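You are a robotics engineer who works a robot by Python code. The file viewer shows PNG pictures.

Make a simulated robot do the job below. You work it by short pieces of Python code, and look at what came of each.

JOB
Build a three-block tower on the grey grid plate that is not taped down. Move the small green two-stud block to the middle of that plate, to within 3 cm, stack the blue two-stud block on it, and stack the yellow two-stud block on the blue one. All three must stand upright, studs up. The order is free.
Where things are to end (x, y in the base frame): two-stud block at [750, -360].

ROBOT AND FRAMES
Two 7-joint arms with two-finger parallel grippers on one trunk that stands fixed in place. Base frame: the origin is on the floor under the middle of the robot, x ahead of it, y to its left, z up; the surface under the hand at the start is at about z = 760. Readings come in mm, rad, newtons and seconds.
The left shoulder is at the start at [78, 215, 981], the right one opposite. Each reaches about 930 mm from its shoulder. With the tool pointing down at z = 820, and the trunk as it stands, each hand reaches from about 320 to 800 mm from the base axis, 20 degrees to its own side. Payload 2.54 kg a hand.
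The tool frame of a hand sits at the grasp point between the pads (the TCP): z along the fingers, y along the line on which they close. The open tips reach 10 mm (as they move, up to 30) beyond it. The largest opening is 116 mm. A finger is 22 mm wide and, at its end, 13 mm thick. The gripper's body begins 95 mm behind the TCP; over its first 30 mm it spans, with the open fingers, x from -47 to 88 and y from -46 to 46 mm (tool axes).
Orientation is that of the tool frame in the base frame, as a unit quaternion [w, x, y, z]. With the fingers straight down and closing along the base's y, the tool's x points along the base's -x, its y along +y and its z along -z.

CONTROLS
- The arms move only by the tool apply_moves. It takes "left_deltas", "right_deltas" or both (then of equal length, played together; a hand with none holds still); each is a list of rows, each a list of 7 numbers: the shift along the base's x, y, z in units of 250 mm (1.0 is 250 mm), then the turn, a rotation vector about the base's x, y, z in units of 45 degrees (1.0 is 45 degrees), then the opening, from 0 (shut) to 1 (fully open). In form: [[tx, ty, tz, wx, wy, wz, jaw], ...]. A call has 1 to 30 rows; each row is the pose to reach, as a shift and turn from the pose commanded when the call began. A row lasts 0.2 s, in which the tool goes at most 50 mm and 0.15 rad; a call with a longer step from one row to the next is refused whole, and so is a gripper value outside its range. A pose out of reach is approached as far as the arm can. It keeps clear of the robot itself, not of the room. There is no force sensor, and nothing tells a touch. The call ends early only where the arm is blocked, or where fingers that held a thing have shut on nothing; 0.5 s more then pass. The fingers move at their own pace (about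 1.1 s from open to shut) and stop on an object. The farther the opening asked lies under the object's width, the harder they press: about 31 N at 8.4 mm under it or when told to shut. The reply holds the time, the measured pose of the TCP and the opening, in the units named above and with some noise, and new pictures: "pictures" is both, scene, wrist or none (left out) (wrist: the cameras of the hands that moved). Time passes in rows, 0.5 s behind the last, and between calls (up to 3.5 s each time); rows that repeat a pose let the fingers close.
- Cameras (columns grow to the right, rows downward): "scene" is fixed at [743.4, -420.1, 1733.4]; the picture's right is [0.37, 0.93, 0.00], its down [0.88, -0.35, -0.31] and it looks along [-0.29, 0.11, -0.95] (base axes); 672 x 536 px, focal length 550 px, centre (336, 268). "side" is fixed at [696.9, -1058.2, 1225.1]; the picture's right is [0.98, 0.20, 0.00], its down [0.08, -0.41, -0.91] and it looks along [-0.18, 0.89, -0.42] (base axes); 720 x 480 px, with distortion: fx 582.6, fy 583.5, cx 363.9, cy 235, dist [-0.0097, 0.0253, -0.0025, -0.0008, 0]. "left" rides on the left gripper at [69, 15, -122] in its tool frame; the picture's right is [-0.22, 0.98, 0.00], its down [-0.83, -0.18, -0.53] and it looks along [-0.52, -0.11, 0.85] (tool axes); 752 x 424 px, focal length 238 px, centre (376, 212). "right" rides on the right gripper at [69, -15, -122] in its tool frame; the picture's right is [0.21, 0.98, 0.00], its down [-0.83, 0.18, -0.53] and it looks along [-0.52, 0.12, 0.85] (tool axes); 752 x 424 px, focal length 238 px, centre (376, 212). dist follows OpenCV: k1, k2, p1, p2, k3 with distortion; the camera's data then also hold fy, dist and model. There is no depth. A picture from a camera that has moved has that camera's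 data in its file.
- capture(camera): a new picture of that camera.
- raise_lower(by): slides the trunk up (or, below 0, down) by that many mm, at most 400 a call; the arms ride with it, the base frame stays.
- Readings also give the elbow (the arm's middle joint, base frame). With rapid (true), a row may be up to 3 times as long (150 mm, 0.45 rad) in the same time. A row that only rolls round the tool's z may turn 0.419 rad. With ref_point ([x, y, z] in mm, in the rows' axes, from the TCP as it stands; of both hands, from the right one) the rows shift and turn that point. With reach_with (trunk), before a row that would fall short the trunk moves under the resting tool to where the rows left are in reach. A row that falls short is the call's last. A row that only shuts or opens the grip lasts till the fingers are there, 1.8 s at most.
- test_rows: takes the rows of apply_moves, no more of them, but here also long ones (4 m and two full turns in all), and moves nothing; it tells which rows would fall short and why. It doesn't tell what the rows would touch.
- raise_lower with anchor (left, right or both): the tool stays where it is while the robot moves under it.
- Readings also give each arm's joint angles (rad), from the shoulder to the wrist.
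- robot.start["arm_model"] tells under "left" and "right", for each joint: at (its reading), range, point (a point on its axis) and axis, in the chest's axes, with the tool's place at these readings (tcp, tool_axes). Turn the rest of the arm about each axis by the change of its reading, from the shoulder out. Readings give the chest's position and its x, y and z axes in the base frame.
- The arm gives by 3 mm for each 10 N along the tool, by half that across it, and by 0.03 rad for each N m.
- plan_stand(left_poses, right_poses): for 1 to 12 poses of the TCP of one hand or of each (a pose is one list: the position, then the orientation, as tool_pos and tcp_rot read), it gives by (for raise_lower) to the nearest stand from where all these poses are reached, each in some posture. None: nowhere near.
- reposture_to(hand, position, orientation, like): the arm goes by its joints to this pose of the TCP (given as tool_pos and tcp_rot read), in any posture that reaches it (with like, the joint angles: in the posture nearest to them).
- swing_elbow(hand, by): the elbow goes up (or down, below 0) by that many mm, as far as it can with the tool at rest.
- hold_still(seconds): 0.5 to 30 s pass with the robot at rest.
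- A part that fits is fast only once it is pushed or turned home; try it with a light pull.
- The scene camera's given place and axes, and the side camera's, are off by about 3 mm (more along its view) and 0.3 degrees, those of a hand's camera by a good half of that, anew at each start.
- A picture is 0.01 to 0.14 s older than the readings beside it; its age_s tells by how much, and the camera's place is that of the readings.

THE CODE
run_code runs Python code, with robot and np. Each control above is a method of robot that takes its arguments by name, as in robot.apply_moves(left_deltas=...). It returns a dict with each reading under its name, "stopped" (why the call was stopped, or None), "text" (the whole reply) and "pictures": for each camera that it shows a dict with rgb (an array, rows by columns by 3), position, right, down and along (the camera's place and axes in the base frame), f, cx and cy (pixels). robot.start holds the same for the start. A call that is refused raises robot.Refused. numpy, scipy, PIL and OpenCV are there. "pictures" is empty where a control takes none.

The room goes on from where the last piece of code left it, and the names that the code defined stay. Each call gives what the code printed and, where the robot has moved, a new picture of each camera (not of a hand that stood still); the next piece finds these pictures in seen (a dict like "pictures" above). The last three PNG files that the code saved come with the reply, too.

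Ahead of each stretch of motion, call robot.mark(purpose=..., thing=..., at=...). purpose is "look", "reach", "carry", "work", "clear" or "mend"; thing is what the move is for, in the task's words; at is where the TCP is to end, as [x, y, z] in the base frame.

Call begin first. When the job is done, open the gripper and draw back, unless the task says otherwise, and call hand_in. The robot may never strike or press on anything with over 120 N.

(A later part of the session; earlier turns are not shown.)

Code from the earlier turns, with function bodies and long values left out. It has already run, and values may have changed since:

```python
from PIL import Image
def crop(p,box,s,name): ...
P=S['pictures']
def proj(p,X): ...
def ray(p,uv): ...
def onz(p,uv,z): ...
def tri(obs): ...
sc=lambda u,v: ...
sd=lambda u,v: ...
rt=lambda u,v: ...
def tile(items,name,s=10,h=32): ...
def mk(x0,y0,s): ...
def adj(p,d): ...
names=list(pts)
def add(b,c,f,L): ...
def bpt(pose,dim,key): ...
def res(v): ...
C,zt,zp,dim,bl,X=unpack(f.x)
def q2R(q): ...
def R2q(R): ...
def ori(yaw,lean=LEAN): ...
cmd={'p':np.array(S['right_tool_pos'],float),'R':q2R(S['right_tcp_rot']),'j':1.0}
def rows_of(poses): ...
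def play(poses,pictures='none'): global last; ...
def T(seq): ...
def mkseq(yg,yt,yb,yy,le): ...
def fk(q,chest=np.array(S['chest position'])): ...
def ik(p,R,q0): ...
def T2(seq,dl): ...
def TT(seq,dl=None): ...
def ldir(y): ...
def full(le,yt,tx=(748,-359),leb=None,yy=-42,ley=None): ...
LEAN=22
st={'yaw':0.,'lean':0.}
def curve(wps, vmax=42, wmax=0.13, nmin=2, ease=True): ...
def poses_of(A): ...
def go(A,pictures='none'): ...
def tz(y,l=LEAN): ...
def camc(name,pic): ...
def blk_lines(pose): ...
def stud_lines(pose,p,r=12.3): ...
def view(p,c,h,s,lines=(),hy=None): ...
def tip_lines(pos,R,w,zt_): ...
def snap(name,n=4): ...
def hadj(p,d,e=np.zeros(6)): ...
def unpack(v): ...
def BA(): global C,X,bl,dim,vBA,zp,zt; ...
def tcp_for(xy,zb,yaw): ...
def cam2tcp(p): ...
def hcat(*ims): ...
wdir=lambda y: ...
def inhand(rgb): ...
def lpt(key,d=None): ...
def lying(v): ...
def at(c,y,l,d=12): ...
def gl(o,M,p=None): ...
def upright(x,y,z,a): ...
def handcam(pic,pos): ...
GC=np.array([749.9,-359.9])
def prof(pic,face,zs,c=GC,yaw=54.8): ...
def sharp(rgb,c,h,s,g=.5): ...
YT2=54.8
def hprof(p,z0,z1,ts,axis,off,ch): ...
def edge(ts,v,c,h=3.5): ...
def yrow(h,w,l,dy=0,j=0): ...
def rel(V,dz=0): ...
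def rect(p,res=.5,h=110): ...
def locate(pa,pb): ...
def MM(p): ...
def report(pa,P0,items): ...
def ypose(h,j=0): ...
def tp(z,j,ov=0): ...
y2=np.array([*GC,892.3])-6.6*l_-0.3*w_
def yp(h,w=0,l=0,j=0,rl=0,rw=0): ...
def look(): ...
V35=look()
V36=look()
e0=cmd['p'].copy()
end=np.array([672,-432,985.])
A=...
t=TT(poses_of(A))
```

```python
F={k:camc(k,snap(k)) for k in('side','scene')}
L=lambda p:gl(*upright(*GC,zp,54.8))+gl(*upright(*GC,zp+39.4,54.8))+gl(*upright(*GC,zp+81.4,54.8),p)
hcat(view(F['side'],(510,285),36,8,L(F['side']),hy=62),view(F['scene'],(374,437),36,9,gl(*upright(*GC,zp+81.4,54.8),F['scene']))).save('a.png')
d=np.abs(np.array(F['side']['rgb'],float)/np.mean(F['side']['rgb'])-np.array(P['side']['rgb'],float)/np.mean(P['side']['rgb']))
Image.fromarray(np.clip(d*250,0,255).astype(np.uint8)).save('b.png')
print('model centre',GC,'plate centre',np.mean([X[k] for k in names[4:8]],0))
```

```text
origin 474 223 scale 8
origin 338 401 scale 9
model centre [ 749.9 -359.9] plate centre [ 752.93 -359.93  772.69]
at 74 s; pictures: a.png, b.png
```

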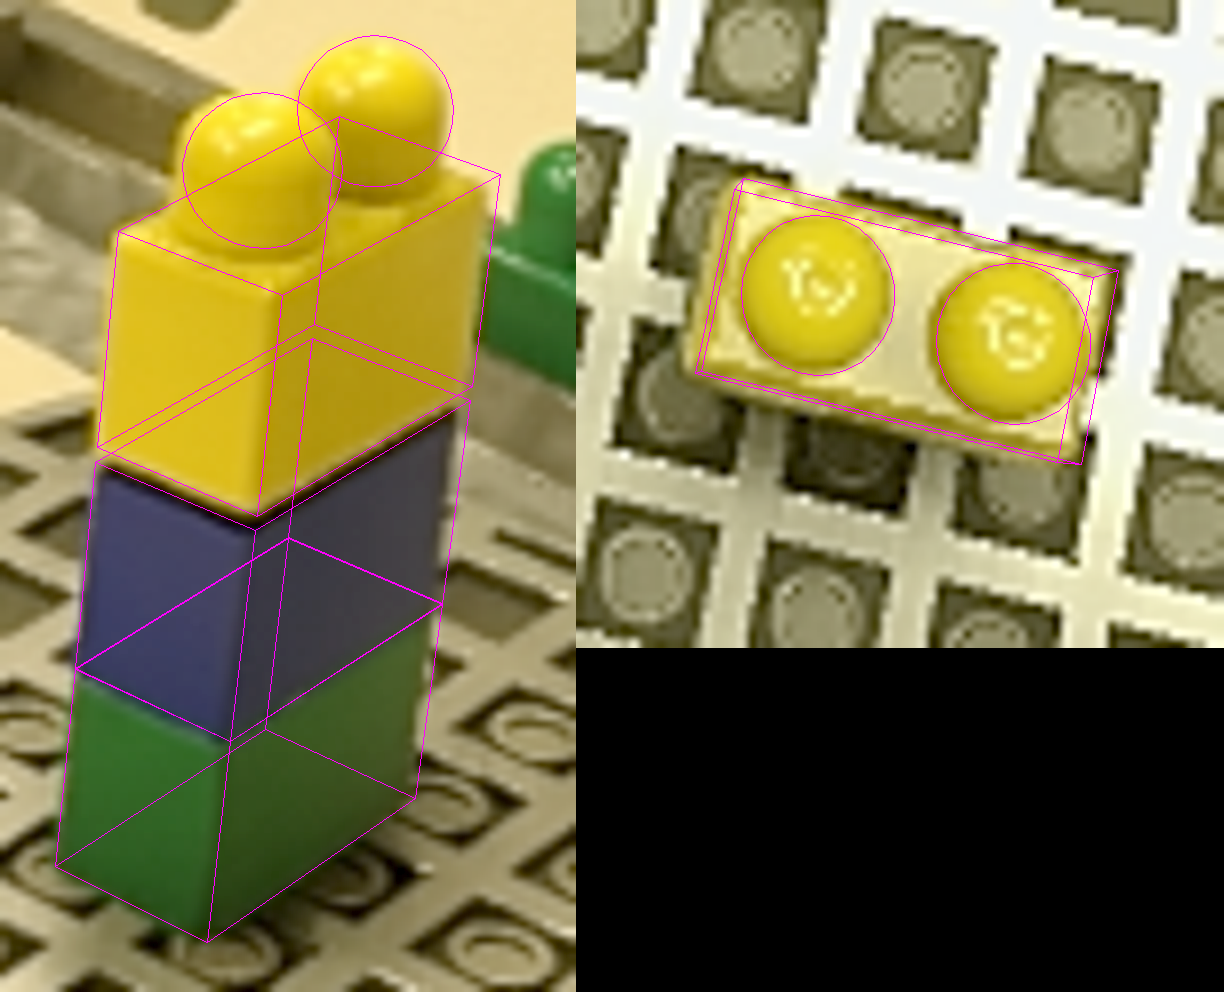

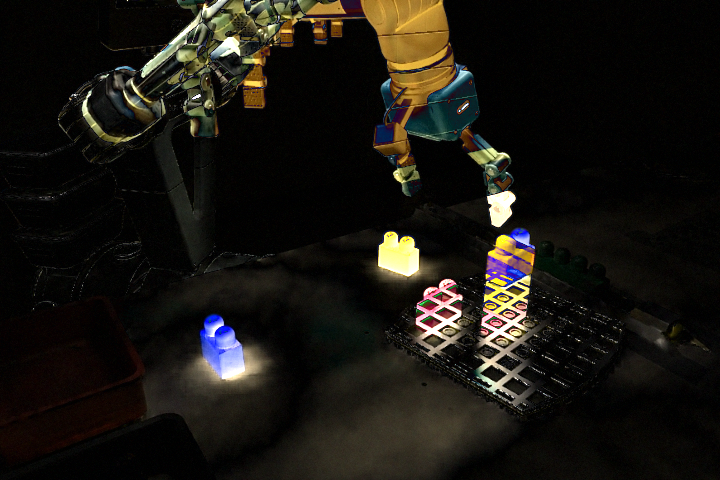

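Request:
hand_in()

```text
Handed in.
```

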